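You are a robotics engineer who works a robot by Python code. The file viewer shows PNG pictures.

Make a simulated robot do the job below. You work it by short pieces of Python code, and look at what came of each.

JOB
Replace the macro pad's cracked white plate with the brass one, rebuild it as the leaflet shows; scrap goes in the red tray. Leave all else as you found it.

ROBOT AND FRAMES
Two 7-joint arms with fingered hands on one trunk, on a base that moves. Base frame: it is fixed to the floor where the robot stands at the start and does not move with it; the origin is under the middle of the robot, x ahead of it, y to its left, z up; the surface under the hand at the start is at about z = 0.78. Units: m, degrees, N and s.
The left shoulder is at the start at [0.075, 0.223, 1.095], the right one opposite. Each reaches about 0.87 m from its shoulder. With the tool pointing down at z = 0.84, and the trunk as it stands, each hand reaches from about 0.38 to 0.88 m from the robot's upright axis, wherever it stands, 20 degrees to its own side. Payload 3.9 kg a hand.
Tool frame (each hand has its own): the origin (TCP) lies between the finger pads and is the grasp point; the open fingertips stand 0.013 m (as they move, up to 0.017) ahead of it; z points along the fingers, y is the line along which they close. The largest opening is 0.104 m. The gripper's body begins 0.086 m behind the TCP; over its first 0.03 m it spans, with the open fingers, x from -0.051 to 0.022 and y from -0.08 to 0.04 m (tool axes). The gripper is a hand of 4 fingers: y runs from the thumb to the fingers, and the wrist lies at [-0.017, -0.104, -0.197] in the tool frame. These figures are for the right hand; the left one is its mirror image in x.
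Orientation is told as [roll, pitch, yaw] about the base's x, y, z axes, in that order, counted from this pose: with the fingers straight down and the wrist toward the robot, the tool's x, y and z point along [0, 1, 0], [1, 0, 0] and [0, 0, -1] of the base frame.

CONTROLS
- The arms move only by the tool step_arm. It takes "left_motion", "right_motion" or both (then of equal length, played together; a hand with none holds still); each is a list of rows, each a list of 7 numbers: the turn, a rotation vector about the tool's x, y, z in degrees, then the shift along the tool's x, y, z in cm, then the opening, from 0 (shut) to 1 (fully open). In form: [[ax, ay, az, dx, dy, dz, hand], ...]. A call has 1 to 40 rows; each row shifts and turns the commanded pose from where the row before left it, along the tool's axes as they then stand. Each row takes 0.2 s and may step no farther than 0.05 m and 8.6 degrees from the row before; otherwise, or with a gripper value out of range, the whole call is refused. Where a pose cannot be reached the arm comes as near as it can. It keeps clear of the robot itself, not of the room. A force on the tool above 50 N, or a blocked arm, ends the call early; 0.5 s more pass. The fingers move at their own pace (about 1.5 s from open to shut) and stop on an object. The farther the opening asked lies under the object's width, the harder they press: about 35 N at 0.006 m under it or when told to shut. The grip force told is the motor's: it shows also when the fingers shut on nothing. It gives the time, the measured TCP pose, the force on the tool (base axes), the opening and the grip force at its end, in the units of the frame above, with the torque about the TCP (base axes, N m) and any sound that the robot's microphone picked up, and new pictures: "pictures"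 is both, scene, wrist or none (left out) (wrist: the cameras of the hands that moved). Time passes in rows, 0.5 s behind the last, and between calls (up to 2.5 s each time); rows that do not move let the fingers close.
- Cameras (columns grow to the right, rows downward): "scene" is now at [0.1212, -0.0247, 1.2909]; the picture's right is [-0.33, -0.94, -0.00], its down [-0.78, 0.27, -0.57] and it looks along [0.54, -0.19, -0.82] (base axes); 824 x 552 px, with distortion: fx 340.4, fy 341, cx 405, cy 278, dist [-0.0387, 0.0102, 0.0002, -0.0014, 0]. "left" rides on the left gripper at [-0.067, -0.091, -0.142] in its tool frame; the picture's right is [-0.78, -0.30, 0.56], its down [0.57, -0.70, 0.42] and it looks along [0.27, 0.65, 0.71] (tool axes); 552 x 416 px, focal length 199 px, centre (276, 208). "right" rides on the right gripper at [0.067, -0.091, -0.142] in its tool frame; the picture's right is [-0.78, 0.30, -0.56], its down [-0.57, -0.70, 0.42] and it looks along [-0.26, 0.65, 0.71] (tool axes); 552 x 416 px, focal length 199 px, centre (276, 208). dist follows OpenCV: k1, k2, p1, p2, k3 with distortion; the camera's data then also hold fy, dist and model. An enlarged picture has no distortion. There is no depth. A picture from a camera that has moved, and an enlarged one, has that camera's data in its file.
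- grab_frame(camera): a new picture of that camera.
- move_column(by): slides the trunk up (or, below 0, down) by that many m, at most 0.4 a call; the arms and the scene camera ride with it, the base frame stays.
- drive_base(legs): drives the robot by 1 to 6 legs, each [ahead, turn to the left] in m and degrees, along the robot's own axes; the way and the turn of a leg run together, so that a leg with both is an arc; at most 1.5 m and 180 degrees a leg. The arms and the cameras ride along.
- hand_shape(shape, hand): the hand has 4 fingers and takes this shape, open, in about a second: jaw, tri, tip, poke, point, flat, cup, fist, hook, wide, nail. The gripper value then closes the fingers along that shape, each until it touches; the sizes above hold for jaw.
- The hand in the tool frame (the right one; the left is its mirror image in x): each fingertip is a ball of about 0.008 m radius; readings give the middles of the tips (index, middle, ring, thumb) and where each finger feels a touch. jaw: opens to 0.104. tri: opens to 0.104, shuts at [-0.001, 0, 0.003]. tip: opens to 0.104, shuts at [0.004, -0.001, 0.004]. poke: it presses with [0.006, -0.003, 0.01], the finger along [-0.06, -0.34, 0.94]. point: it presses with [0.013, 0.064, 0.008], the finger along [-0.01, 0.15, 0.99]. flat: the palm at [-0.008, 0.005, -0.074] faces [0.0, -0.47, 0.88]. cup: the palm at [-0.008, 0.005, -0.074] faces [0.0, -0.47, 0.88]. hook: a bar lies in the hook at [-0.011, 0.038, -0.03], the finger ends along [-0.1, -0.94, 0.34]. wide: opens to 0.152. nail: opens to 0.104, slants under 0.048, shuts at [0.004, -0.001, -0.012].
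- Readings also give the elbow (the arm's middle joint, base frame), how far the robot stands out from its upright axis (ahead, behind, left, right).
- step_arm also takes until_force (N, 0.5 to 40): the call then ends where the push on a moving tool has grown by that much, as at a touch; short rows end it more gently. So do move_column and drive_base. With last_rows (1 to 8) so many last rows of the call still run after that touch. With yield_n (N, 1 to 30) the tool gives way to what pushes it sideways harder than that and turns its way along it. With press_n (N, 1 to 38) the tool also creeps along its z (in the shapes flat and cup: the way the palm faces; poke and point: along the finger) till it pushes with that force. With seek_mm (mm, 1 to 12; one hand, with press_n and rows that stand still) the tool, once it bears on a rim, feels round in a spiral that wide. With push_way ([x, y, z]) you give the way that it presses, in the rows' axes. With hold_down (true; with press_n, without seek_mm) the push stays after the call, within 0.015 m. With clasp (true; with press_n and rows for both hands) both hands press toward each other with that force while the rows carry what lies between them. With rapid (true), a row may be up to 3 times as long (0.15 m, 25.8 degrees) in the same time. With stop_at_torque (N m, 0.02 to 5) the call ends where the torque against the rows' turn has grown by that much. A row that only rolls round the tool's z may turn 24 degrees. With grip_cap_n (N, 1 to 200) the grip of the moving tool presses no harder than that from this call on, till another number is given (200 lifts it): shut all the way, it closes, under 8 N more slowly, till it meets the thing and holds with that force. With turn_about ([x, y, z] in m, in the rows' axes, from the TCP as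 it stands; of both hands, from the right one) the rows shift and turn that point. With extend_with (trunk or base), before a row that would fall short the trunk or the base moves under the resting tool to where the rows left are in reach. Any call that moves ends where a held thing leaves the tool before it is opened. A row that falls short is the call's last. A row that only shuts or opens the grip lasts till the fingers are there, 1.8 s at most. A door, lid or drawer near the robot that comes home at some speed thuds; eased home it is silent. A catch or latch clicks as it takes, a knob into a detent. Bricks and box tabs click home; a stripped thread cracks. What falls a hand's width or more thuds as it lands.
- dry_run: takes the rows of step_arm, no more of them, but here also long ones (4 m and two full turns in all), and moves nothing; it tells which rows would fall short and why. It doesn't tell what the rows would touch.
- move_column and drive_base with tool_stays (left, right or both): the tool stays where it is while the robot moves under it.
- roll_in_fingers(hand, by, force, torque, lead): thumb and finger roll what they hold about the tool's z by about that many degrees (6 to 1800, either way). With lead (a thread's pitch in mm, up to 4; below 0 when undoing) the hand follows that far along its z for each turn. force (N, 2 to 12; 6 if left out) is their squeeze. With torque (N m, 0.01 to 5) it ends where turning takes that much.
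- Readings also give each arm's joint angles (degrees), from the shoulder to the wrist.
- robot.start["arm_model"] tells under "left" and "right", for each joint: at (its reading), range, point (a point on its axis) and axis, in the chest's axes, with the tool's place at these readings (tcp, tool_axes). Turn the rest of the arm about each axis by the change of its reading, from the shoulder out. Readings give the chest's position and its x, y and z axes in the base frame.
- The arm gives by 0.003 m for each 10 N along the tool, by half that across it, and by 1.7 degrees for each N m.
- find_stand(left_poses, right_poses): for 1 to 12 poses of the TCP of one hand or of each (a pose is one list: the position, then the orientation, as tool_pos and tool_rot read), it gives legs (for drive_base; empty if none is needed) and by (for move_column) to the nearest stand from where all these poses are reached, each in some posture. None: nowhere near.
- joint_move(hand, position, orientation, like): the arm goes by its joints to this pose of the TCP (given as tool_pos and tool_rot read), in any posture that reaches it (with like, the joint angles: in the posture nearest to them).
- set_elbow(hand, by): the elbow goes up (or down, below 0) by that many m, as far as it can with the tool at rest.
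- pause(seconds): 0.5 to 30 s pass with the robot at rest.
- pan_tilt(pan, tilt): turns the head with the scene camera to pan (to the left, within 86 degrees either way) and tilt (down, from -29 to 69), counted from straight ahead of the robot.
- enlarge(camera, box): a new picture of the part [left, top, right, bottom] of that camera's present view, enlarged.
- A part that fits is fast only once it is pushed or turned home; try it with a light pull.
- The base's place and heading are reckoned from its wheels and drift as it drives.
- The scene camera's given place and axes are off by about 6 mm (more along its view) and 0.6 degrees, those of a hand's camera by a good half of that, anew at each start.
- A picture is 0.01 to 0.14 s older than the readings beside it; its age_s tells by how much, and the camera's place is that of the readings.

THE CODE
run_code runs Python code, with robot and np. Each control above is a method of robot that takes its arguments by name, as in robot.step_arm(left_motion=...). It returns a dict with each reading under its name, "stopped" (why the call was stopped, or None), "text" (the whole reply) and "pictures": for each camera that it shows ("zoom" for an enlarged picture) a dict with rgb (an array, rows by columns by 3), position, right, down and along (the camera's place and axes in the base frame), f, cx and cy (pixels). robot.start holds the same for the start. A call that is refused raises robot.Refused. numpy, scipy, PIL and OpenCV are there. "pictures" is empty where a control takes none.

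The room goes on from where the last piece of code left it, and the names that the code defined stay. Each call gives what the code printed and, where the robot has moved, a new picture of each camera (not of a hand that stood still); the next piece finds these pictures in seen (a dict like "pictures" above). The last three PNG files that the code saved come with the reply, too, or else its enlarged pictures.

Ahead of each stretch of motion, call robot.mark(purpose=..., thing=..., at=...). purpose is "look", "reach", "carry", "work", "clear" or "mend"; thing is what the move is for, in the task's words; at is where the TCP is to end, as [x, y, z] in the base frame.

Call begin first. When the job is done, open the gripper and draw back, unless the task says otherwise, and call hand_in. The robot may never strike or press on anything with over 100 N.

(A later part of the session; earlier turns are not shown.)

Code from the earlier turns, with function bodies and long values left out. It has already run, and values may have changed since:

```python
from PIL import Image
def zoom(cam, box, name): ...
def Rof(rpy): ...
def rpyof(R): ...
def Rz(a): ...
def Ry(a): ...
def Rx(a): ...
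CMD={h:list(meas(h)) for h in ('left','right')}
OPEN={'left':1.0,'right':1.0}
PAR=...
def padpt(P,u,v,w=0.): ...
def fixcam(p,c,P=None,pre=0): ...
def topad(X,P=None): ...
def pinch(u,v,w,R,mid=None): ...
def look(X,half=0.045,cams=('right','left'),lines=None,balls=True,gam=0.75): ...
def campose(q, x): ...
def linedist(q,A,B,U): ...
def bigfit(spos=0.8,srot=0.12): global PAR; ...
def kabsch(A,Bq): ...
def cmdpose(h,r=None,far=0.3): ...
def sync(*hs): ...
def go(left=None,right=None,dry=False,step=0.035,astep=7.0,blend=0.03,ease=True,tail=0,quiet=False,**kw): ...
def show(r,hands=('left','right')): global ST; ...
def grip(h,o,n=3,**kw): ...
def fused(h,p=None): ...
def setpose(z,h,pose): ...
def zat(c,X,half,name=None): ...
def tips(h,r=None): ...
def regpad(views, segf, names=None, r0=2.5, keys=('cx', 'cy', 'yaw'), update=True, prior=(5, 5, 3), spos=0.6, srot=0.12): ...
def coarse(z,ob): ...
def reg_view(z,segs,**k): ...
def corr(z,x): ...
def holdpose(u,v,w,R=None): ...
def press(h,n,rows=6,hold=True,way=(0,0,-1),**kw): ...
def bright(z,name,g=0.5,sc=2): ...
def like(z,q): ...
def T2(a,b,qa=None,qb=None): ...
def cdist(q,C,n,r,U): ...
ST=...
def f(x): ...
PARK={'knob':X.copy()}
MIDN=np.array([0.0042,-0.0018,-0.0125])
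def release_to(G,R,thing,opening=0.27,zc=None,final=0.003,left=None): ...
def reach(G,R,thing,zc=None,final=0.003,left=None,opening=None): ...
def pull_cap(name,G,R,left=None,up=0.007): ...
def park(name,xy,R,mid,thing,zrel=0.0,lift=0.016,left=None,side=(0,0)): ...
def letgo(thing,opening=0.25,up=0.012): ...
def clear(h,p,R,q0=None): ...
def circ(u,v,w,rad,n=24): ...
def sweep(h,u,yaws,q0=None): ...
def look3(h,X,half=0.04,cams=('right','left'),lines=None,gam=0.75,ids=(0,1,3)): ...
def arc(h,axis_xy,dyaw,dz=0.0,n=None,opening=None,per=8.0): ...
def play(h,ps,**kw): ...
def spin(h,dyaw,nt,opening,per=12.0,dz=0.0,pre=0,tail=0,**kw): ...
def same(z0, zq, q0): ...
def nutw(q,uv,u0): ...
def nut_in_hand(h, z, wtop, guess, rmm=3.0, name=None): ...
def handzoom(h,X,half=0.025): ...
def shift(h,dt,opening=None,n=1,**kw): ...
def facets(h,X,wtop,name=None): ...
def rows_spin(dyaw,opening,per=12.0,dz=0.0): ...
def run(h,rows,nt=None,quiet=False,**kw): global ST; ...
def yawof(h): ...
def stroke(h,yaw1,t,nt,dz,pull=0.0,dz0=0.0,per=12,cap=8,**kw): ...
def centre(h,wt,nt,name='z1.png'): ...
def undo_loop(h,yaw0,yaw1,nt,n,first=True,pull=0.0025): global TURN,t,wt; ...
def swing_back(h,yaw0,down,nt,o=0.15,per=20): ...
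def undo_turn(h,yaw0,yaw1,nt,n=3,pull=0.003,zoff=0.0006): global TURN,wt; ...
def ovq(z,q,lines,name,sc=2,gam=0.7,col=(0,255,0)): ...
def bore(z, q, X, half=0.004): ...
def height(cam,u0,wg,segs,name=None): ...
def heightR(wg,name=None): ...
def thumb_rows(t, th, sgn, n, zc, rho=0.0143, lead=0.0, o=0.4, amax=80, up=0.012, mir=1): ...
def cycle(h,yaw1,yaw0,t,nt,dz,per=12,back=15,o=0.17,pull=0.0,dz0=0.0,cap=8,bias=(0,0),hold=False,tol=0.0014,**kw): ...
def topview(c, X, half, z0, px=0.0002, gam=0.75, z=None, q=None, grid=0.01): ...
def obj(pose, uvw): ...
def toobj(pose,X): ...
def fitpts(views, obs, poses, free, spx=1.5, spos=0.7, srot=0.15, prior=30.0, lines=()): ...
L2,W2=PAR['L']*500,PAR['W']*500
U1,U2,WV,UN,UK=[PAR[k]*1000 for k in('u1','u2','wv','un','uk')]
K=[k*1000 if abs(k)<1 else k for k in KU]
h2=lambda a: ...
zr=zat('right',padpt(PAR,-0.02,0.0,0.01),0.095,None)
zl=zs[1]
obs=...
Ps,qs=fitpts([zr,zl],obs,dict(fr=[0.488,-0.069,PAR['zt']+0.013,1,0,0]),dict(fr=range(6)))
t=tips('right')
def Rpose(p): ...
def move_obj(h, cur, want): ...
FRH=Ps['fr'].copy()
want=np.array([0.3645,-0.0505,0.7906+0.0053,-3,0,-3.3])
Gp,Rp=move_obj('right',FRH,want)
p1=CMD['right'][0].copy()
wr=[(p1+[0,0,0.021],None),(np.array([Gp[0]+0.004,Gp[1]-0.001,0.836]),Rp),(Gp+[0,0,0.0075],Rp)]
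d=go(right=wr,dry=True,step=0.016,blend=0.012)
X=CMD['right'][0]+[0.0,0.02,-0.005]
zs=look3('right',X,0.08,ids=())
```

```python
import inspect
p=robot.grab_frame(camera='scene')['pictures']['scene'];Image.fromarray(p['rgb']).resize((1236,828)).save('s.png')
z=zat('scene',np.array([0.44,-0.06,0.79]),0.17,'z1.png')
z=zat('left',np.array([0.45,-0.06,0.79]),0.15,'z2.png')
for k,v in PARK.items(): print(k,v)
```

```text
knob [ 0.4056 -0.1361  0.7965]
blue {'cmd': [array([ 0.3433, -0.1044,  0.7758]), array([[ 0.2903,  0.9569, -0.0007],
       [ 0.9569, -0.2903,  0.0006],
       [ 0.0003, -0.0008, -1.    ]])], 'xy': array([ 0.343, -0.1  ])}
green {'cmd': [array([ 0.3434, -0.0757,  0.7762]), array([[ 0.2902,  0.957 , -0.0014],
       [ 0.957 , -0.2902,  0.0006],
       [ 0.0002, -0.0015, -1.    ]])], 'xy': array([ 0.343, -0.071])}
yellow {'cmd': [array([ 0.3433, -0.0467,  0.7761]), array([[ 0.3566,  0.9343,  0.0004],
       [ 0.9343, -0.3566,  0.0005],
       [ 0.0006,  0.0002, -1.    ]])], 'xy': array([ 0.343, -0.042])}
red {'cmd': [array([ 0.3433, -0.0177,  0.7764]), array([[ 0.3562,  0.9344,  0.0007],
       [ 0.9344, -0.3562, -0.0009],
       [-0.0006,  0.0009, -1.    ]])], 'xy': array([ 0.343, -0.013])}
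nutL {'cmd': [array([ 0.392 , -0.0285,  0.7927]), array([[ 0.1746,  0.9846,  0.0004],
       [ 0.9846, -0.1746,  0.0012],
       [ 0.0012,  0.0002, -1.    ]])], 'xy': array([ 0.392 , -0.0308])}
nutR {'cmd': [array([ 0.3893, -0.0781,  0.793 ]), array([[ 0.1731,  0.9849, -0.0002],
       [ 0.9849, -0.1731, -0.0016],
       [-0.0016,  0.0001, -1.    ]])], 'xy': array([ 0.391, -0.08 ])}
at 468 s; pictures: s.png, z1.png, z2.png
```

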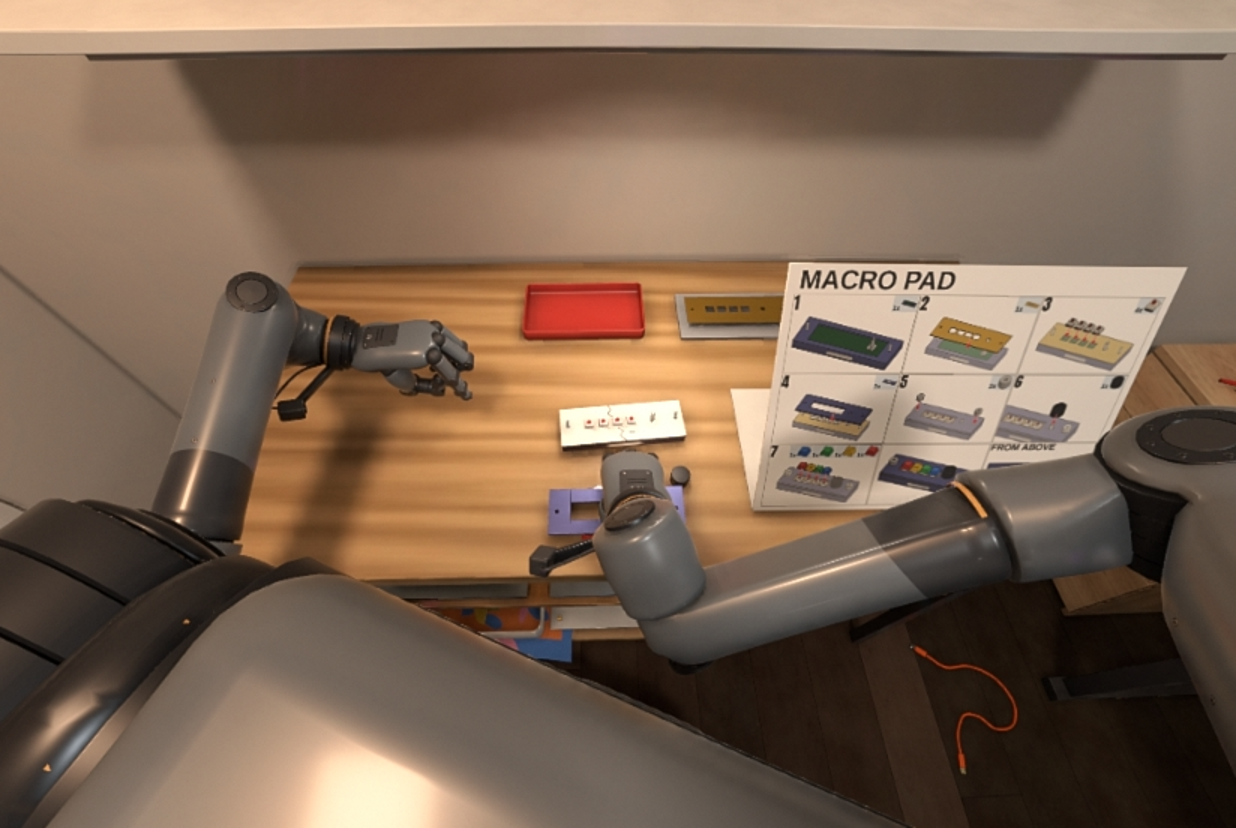

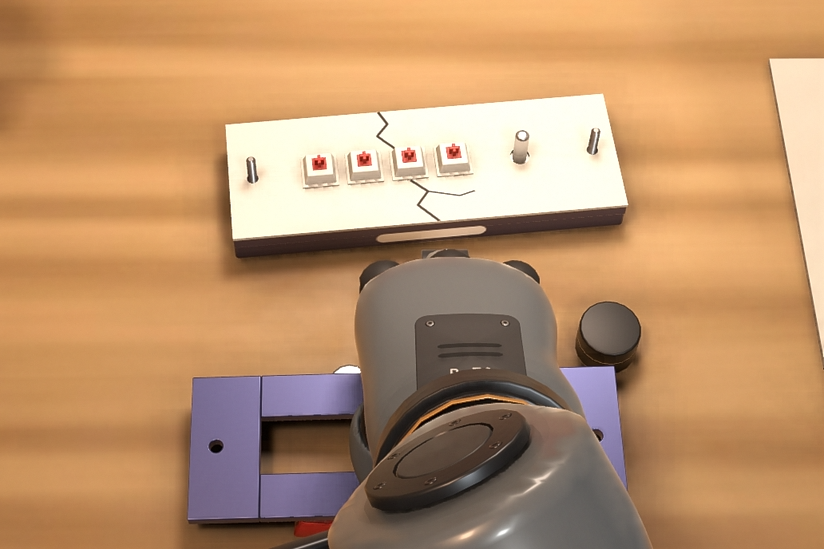

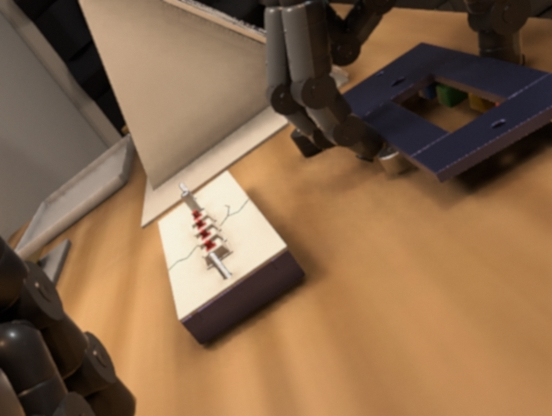

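```python
p=zoom('scene',[520,170,800,356],'z1.png')
z=zat('scene',padpt(PAR,-0.016,0,-0.003),0.05,'z2.png')
zl=zat('left',padpt(PAR,-0.016,0,-0.003),0.045,None);ovq(zl,fixcam(zl,'left'),[],'z3.png')
```

```text
at 468 s; pictures: z1.png, z2.png, z3.png
```

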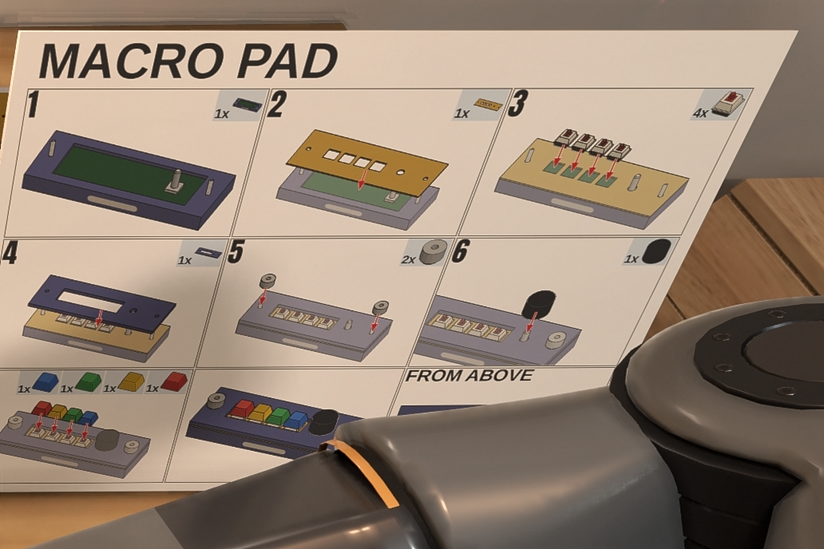

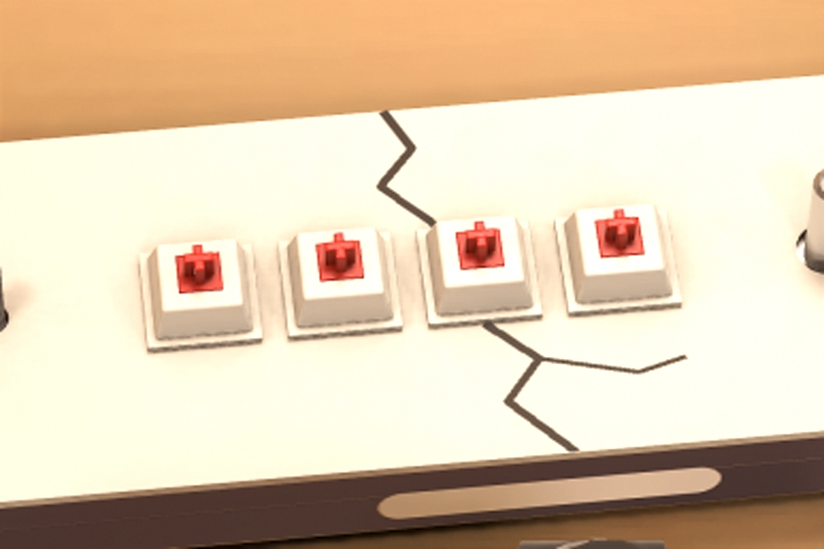

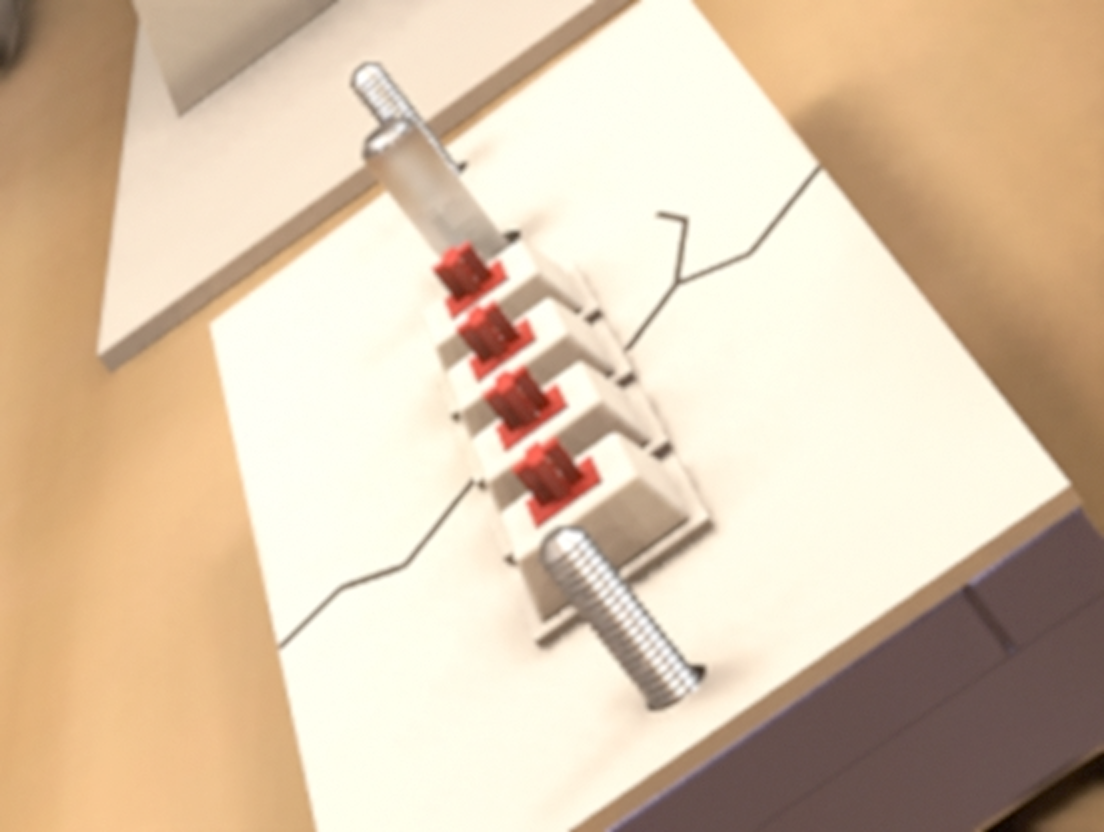

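```python
PARK['frame']=dict(cmd=[CMD['right'][0].copy(),CMD['right'][1].copy()],tips=tips('right').copy(),w=ST['right_gripper_width'])
print(ST['right_fingertips'],ST['right_gripper_width'])
zf0=zat('scene',np.array([0.364,-0.051,0.795]),0.11,None)
p0,R0=CMD['right']
robot.mark(purpose='clear',thing='blue top frame',at=(p0+[0.02,0,0.05]).tolist())
r=robot.step_arm(right_motion=[[0,0,0,0,0,0,0.64]],grip_cap_n=8);OPEN['right']=0.64;show(r,('right',))
print(r['right_fingertips'])
zr=zat('right',np.array([0.364,-0.051,0.795]),0.075,None);ovq(zr,fixcam(zr,'right'),[],'z1.png')
zl=zat('left',np.array([0.364,-0.051,0.795]),0.075,None);ovq(zl,fixcam(zl,'left'),[],'z2.png')
```

```text
[[0.0103, 0.032, 0.0041], [-0.0109, 0.0345, 0.004], [-0.0299, -0.0049, -0.0642], [0.0, -0.0365, 0.003]] 0.0509
t=469.3 stopped=None
 right: pos [0.364, -0.0544, 0.7961] rot [-0.8, -4.9, -3.9] F [2.2, -0.6, 3.0] T [0.06, 0.16, -0.01] w 0.0705 gf 0.0 tips [0.0107, 0.0413, 0.0043] [0.0006, -0.0452, 0.0035]
 extra {'left_mean force': [0.01, 0.15, 0.09], 'right_mean force': [0.69, -0.14, 2.69], 'right_touch': [None, None, None, [0.0043, -0.052, 0.0116]]}
[[0.0107, 0.0413, 0.0043], [-0.0103, 0.0411, 0.0038], [-0.0302, -0.0072, -0.0541], [0.0006, -0.0452, 0.0035]]
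at 469 s; pictures: scene, right, z1.png, z2.png
```

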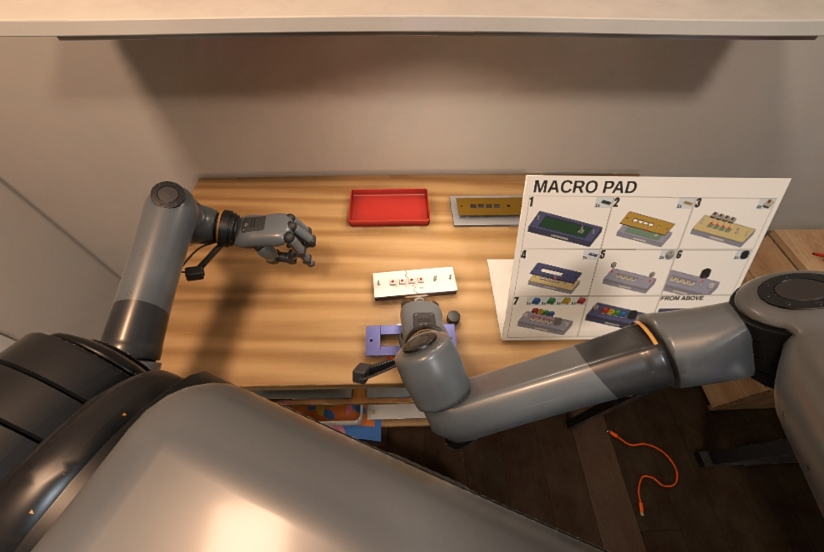

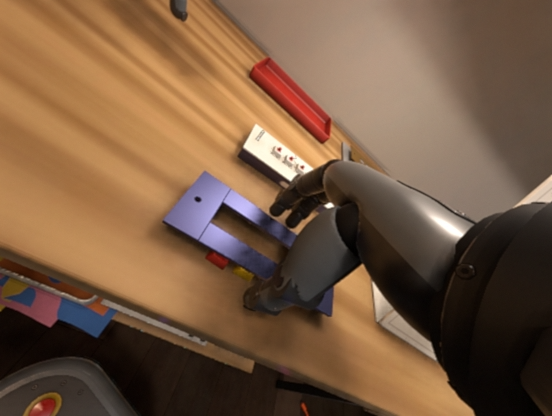

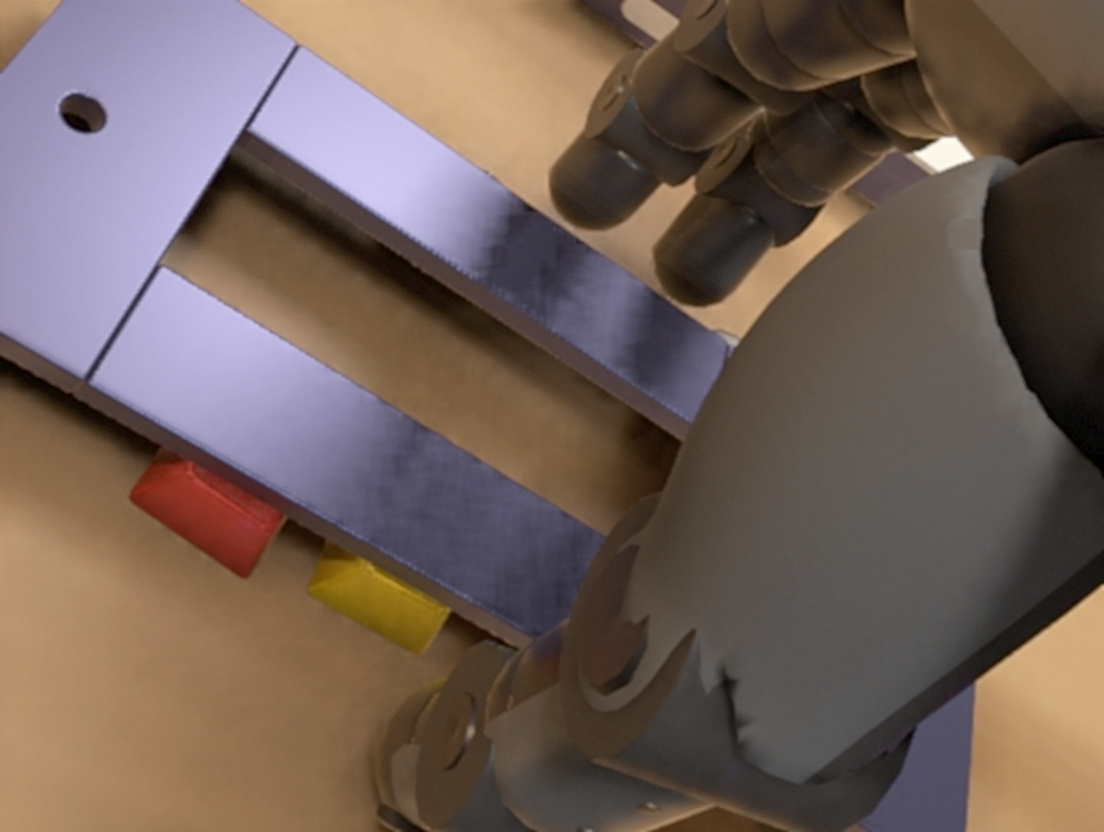

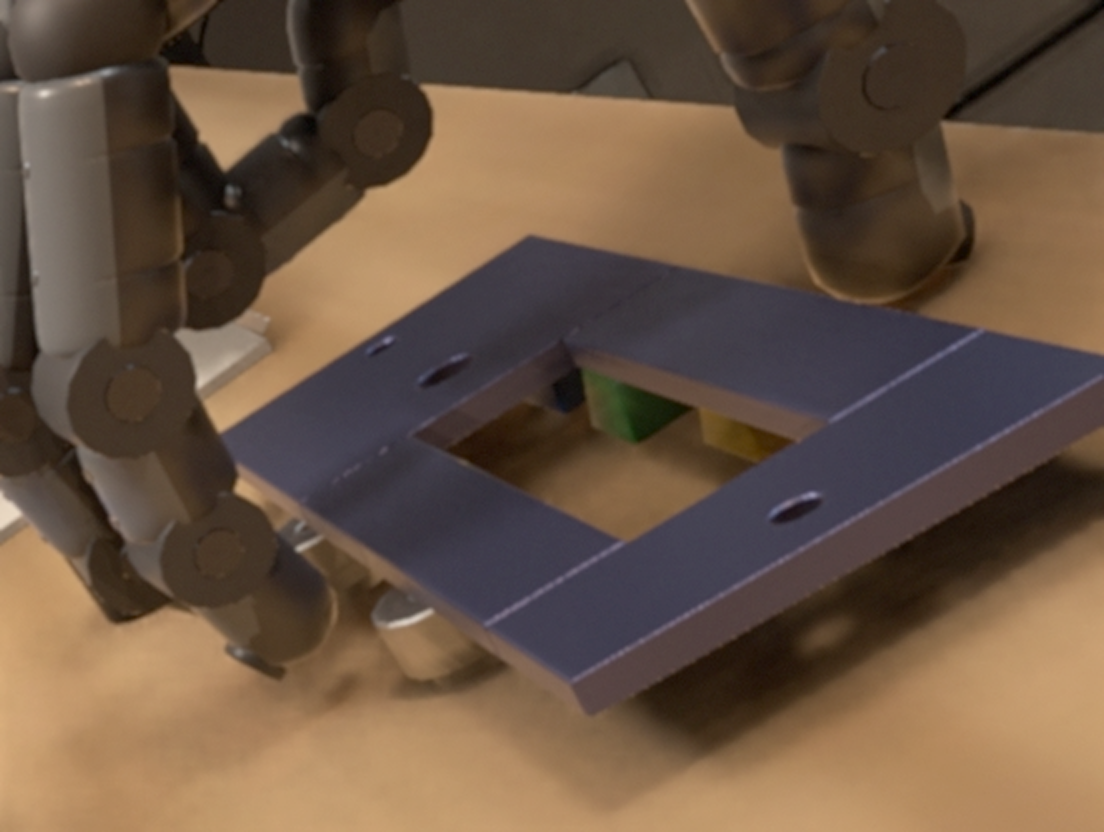

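```python
def plate_segs(P=None,w=-0.0053):
    P=P or PAR;f=lambda u,v,w=w:padpt(P,u,v,w);L,W=P['L']/2,P['W']/2
    return [(f(-L,W),f(L,W),'edge'),(f(-L,-W),f(L,-W),'edge'),(f(-L,-W),f(-L,W),'edge'),(f(L,-W),f(L,W),'edge')]
zs=zat('scene',padpt(PAR,0,0,-0.005),0.105);zl=zat('left',padpt(PAR,0,0,-0.005),0.075)
P,qs=regpad([(zs,None),(zl,None)],plate_segs,['z1.png','z2.png'],update=False,r0=3)
```

```text
scene [ 0.29  0.37 -0.74  0.01  0.06  0.02] 0(137):-0.17 1(68):0.16 2(48):-0.07 3(48):0.09
  left [-0.29 -0.38 -0.89 -0.01  0.02 -0.02] 0(138):-0.34 1(138):0.18 2(48):-0.02 3(43):-0.02
 fit {'cx': np.float64(487.82), 'cy': np.float64(-68.12), 'yaw': np.float64(1.98)} change [0.02 0.48 0.98]
at 469 s; pictures: z1.png, z2.png
```

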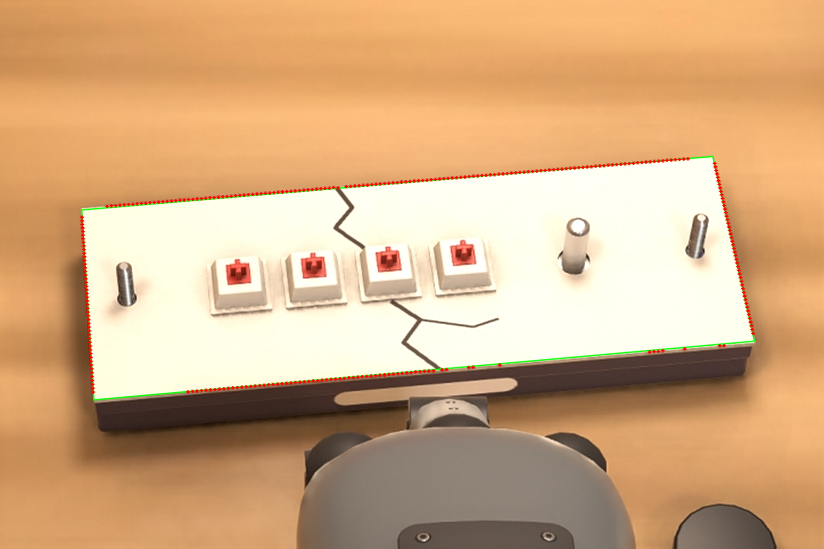

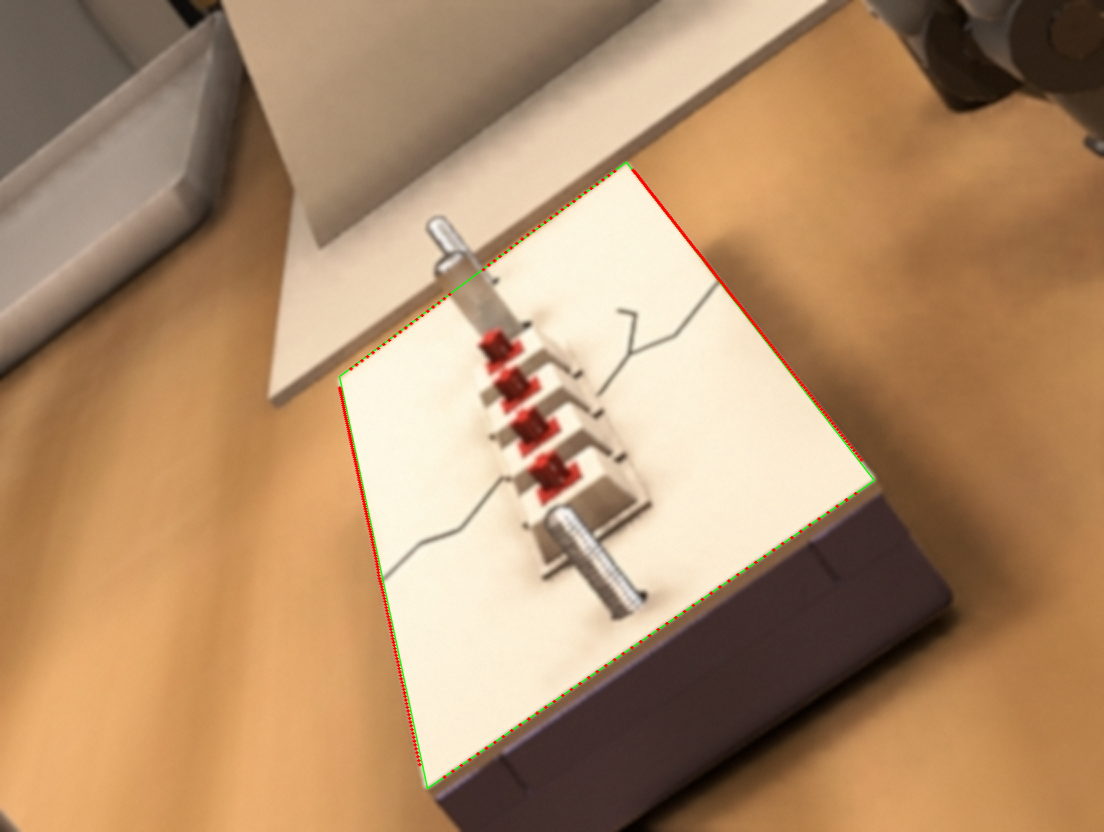

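```python
PAR.update({k:P[k] for k in ('cx','cy','yaw')})
def sq(u,v,w,hu,hv=None,P=None):
    P=P or PAR;hv=hv or hu
    return np.array([padpt(P,(u+a*hu)/1000,(v+b*hv)/1000,w/1000) for a,b in ((-1,-1),(1,-1),(1,1),(-1,1),(-1,-1))])
def swlines(us=None,dw=0):
    L=[]
    for u in (K if us is None else us):
        L+=[sq(u,0,-4.3+dw,7.8),sq(u,0,-4.3+dw,7.0),sq(u,0,1.3+dw,5.2)]
    return L
def adj(z,x,piv=None):
    q=fixcam(z,z['cam']);q['pivot']=np.array([PAR['cx'],PAR['cy'],PAR['zt']]) if piv is None else piv;return campose(q,np.array(x,float))
z1=zat('scene',padpt(PAR,-0.016,0,-0.003),0.045);z2=zat('left',padpt(PAR,-0.025,0,-0.003),0.032)
q1=adj(z1,[0.29,0.37,-0.74,0.01,0.06,0.02]);q2=adj(z2,[-0.29,-0.38,-0.89,-0.01,0.02,-0.02])
ovq(z1,q1,swlines(),'z1.png',gam=1.6,col=(0,160,0));ovq(z2,q2,swlines(K[:2]),'z2.png',gam=1.5,col=(0,160,0))
print(K)
```

```text
[np.float64(-44.476412205915), np.float64(-25.426412205915003), np.float64(-6.376412205915), np.float64(12.673587794085003)]
at 469 s; pictures: z1.png, z2.png
```

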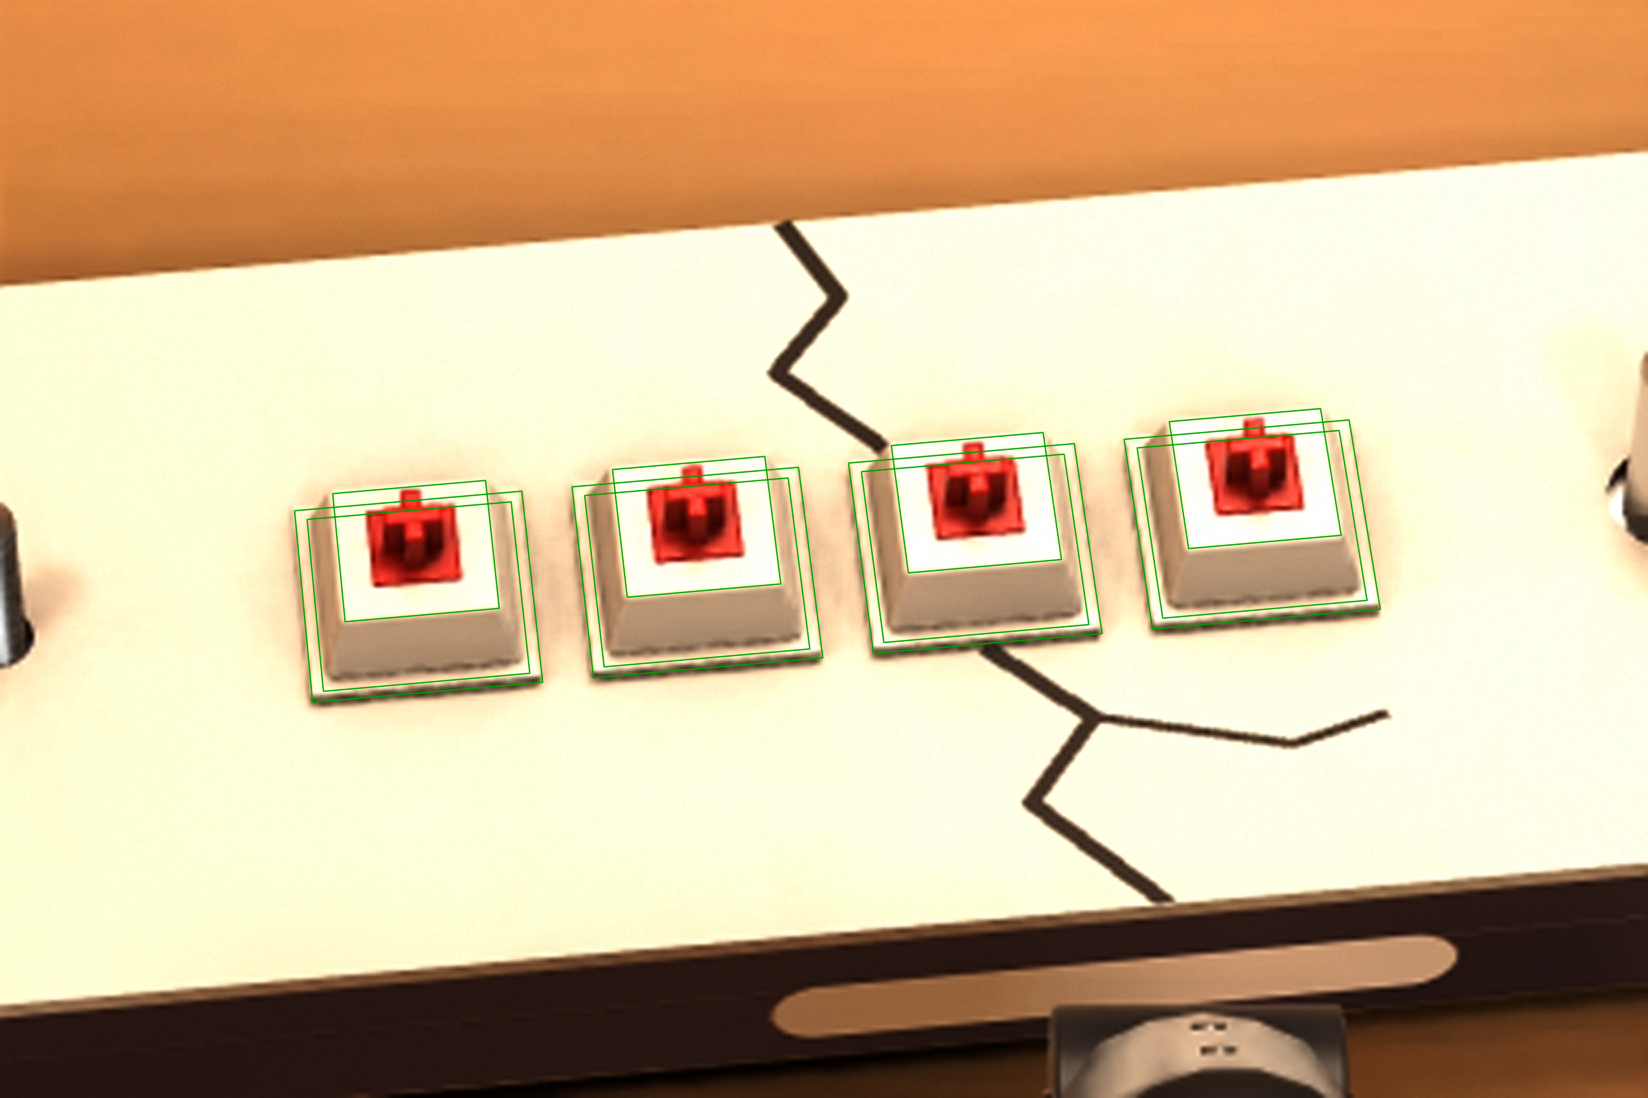

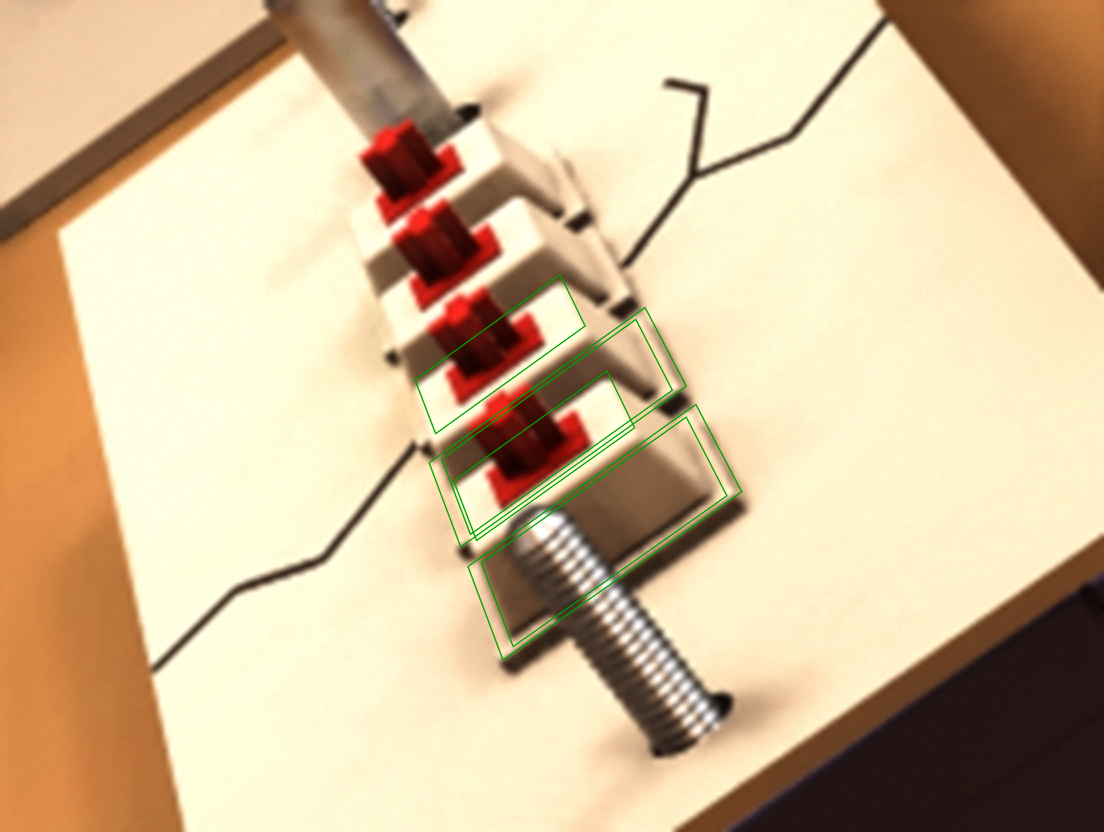

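```python
p0,R0=CMD['right'][0].copy(),CMD['right'][1].copy()
RS=Rof([0,0,PAR['yaw']-19])
ZP=0.7946
def swG(i):
    G=pinch(K[i]/1000,0,0,RS,MIDN);G[2]=ZP;return G
G=swG(2);print(G,rpyof(RS))
W1=np.array([0.44,-0.062,0.845])
wr=[(p0+[0,0,0.028],R0,0.66),(W1,Rof([0,0,-12]),0.66)]
go(right=wr,dry=True,step=0.025,blend=0.02)
robot.mark(purpose='clear',thing='blue top frame',at=W1.tolist())
r=go(right=wr,step=0.025,blend=0.02)
robot.mark(purpose='reach',thing='switch 3',at=G.tolist())
r=robot.hand_shape(shape='nail',hand='right');OPEN['right']=1.0;show(r,('right',));print(r['right_fingertips'])
```

```text
[ 0.4881 -0.0663  0.7946] [  0.       0.     -17.0214]
6 every row is in reach
t=470.9 stopped=None
 right: pos [0.441, -0.064, 0.8434] rot [-0.1, 0.0, -11.9] F [0.6, -0.8, 0.3] T [-0.01, 0.03, 0.0] w 0.0692 gf 0.1 tips [0.0104, 0.042, 0.0036] [-0.0001, -0.0431, 0.0034]
  right cmd-aim [0.5 0.2 0.2] cam-cmd [ 0.5 -2.3 -0.2] read-cmd [ 0.5 -2.2 -1.8] rot cam-cmd [-0.01  0.08  0.05]
t=471.8 stopped=None
 right: pos [0.4406, -0.064, 0.8433] rot [-0.1, -0.1, -11.9] F [-0.3, 0.3, -1.1] T [0.01, 0.02, 0.01] w 0.0917 gf 0.0 tips [0.0124, 0.0577, 0.0032] [0.0003, -0.0578, 0.0019]
[[0.0124, 0.0577, 0.0032], [-0.0108, -0.0044, -0.0413], [-0.0302, -0.0068, -0.0543], [0.0003, -0.0578, 0.0019]]
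at 472 s; pictures: scene, right
```

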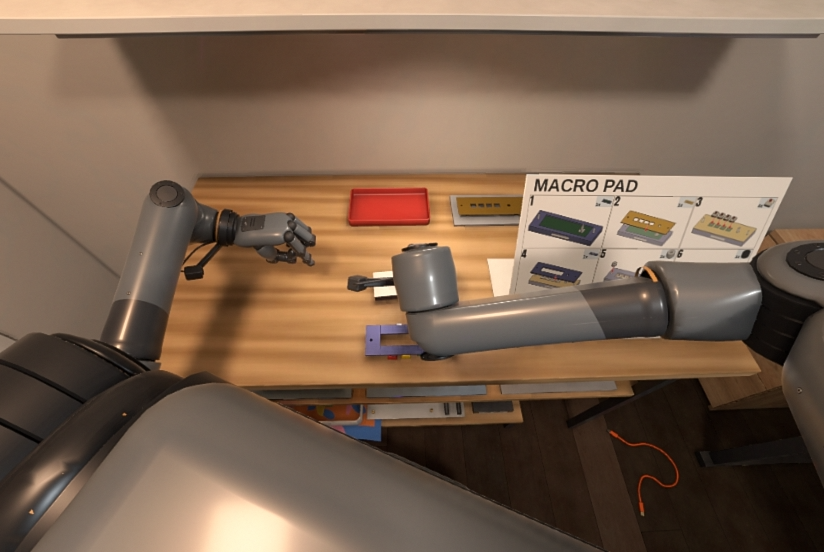

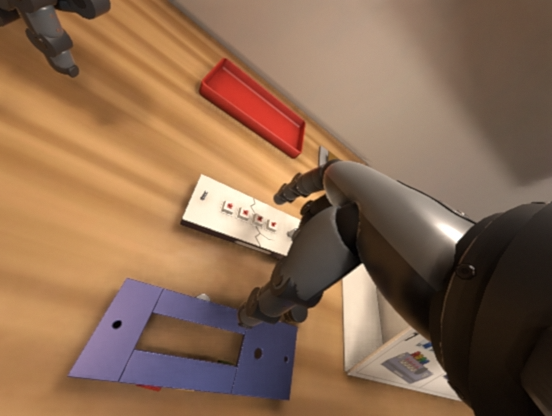

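```python
print(ST['right_elbow'] if 'right_elbow' in ST else [k for k in ST if 'elbow' in k], [ (k,ST[k]) for k in ST if 'joint' in k and 'right' in k])
for p in ([0.488,-0.066,0.7946],[0.488,-0.085,0.7946],[0.585,-0.10,0.78],[0.585,-0.02,0.78],[0.585,0.03,0.78]):
    print(p,clear('right',np.array(p),RS))
    d=go(right=[(np.array(p),RS,0.25)],dry=True);print([ (k,v) for k,v in d.items() if 'elbow' in k])
```

```text
[0.2191, -0.3748, 1.1324] [('right_joint angles', [79.0, 23.4, -98.1, 113.0, 32.5, -76.8, 106.3])]
[0.488, -0.066, 0.7946] {'e': np.float64(0.0), 'hand': np.float64(0.129), 'fore': np.float64(0.161), 'wrist': np.float64(0.171), 'elbow': array([ 0.227, -0.344,  1.106]), 'q': array([  76.,   15., -100.,   96.,   32.,  -72.,  107.])}
7 every row is in reach
[]
[0.488, -0.085, 0.7946] {'e': np.float64(0.0), 'hand': np.float64(0.115), 'fore': np.float64(0.152), 'wrist': np.float64(0.152), 'elbow': array([ 0.222, -0.358,  1.109]), 'q': array([  76.,   18., -100.,   98.,   32.,  -71.,  106.])}
7 every row is in reach
[]
[0.585, -0.1, 0.78] {'e': np.float64(0.0), 'hand': np.float64(0.125), 'fore': np.float64(0.103), 'wrist': np.float64(0.147), 'elbow': array([ 0.238, -0.307,  1.101]), 'q': array([ 77.,   8., -99.,  71.,  39., -58.,  95.])}
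7 every row is in reach
[]
[0.585, -0.02, 0.78] {'e': np.float64(0.0001), 'hand': np.float64(0.197), 'fore': np.float64(0.157), 'wrist': np.float64(0.226), 'elbow': array([ 0.246, -0.239,  1.093]), 'q': array([ 78.,  -6., -99.,  61.,  42., -61.,  95.])}
7 every row is in reach
[]
[0.585, 0.03, 0.78] {'e': np.float64(0.0001), 'hand': np.float64(0.244), 'fore': np.float64(0.196), 'wrist': np.float64(0.274), 'elbow': array([ 0.24 , -0.186,  1.089]), 'q': array([  79.,  -16., -100.,   49.,   45.,  -60.,   94.])}
7 right hand would fall short: row 7 (row 7: the arm would meet the robot's body; short by 0.004 m and 0.0 degrees; the last pose is in reach with the trunk moved by -0.1 m; with extend_with the robot looks for a place from which the rows are in reach)
[]
at 472 s; pictures: scene, right
```

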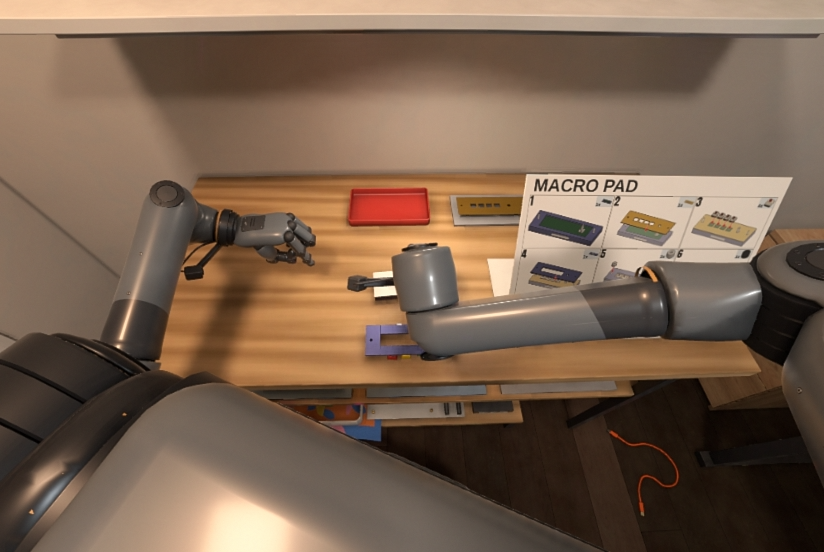

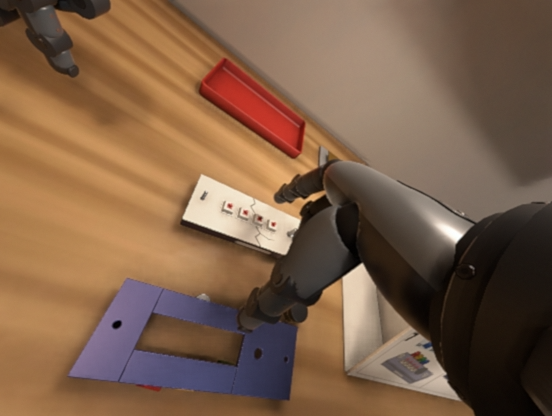

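```python
G=swG(2)
robot.mark(purpose='reach',thing='switch 3',at=G.tolist())
wr=[(G+[-0.003,0,0.034],RS,0.27),(G+[0,0,0.018],RS,0.25),(G+[0,0,0.003],RS,0.25)]
r=go(right=wr,step=0.02,blend=0.012)
print(r['right_fingertips']);print(topad(tips('right')[0]),topad(tips('right')[3]),topad(tips('right')[1]),topad(tips('right')[2]))
zz=look(padpt(PAR,K[2]/1000,0,0),0.04,lines=swlines([K[2]]))
```

```text
t=474.1 stopped=None
 right: pos [0.4883, -0.0653, 0.7982] rot [0.1, 0.0, -17.1] F [0.0, 0.2, -0.4] T [0.0, -0.01, 0.0] w 0.0284 gf 3.7 tips [0.0096, 0.0195, -0.0118] [0.0007, -0.0235, -0.0129]
  right cmd-aim [-0.6 -0.1  0.1] cam-cmd [ 1.5 -0.3  0.7] read-cmd [0.8 1.1 0.5] rot cam-cmd [-0.16 -0.04 -0.2 ]
[[0.0096, 0.0195, -0.0118], [-0.0104, -0.0038, -0.0456], [-0.0302, -0.0068, -0.0543], [0.0007, -0.0235, -0.0129]]
[-4.7883 21.9038  5.9654] [-10.4454 -21.6425   7.0317] [ 6.5041 -6.6853 39.7362] [ 24.2371 -16.0053  48.4201]
at 474 s; pictures: scene, right, z1.png, z2.png
```

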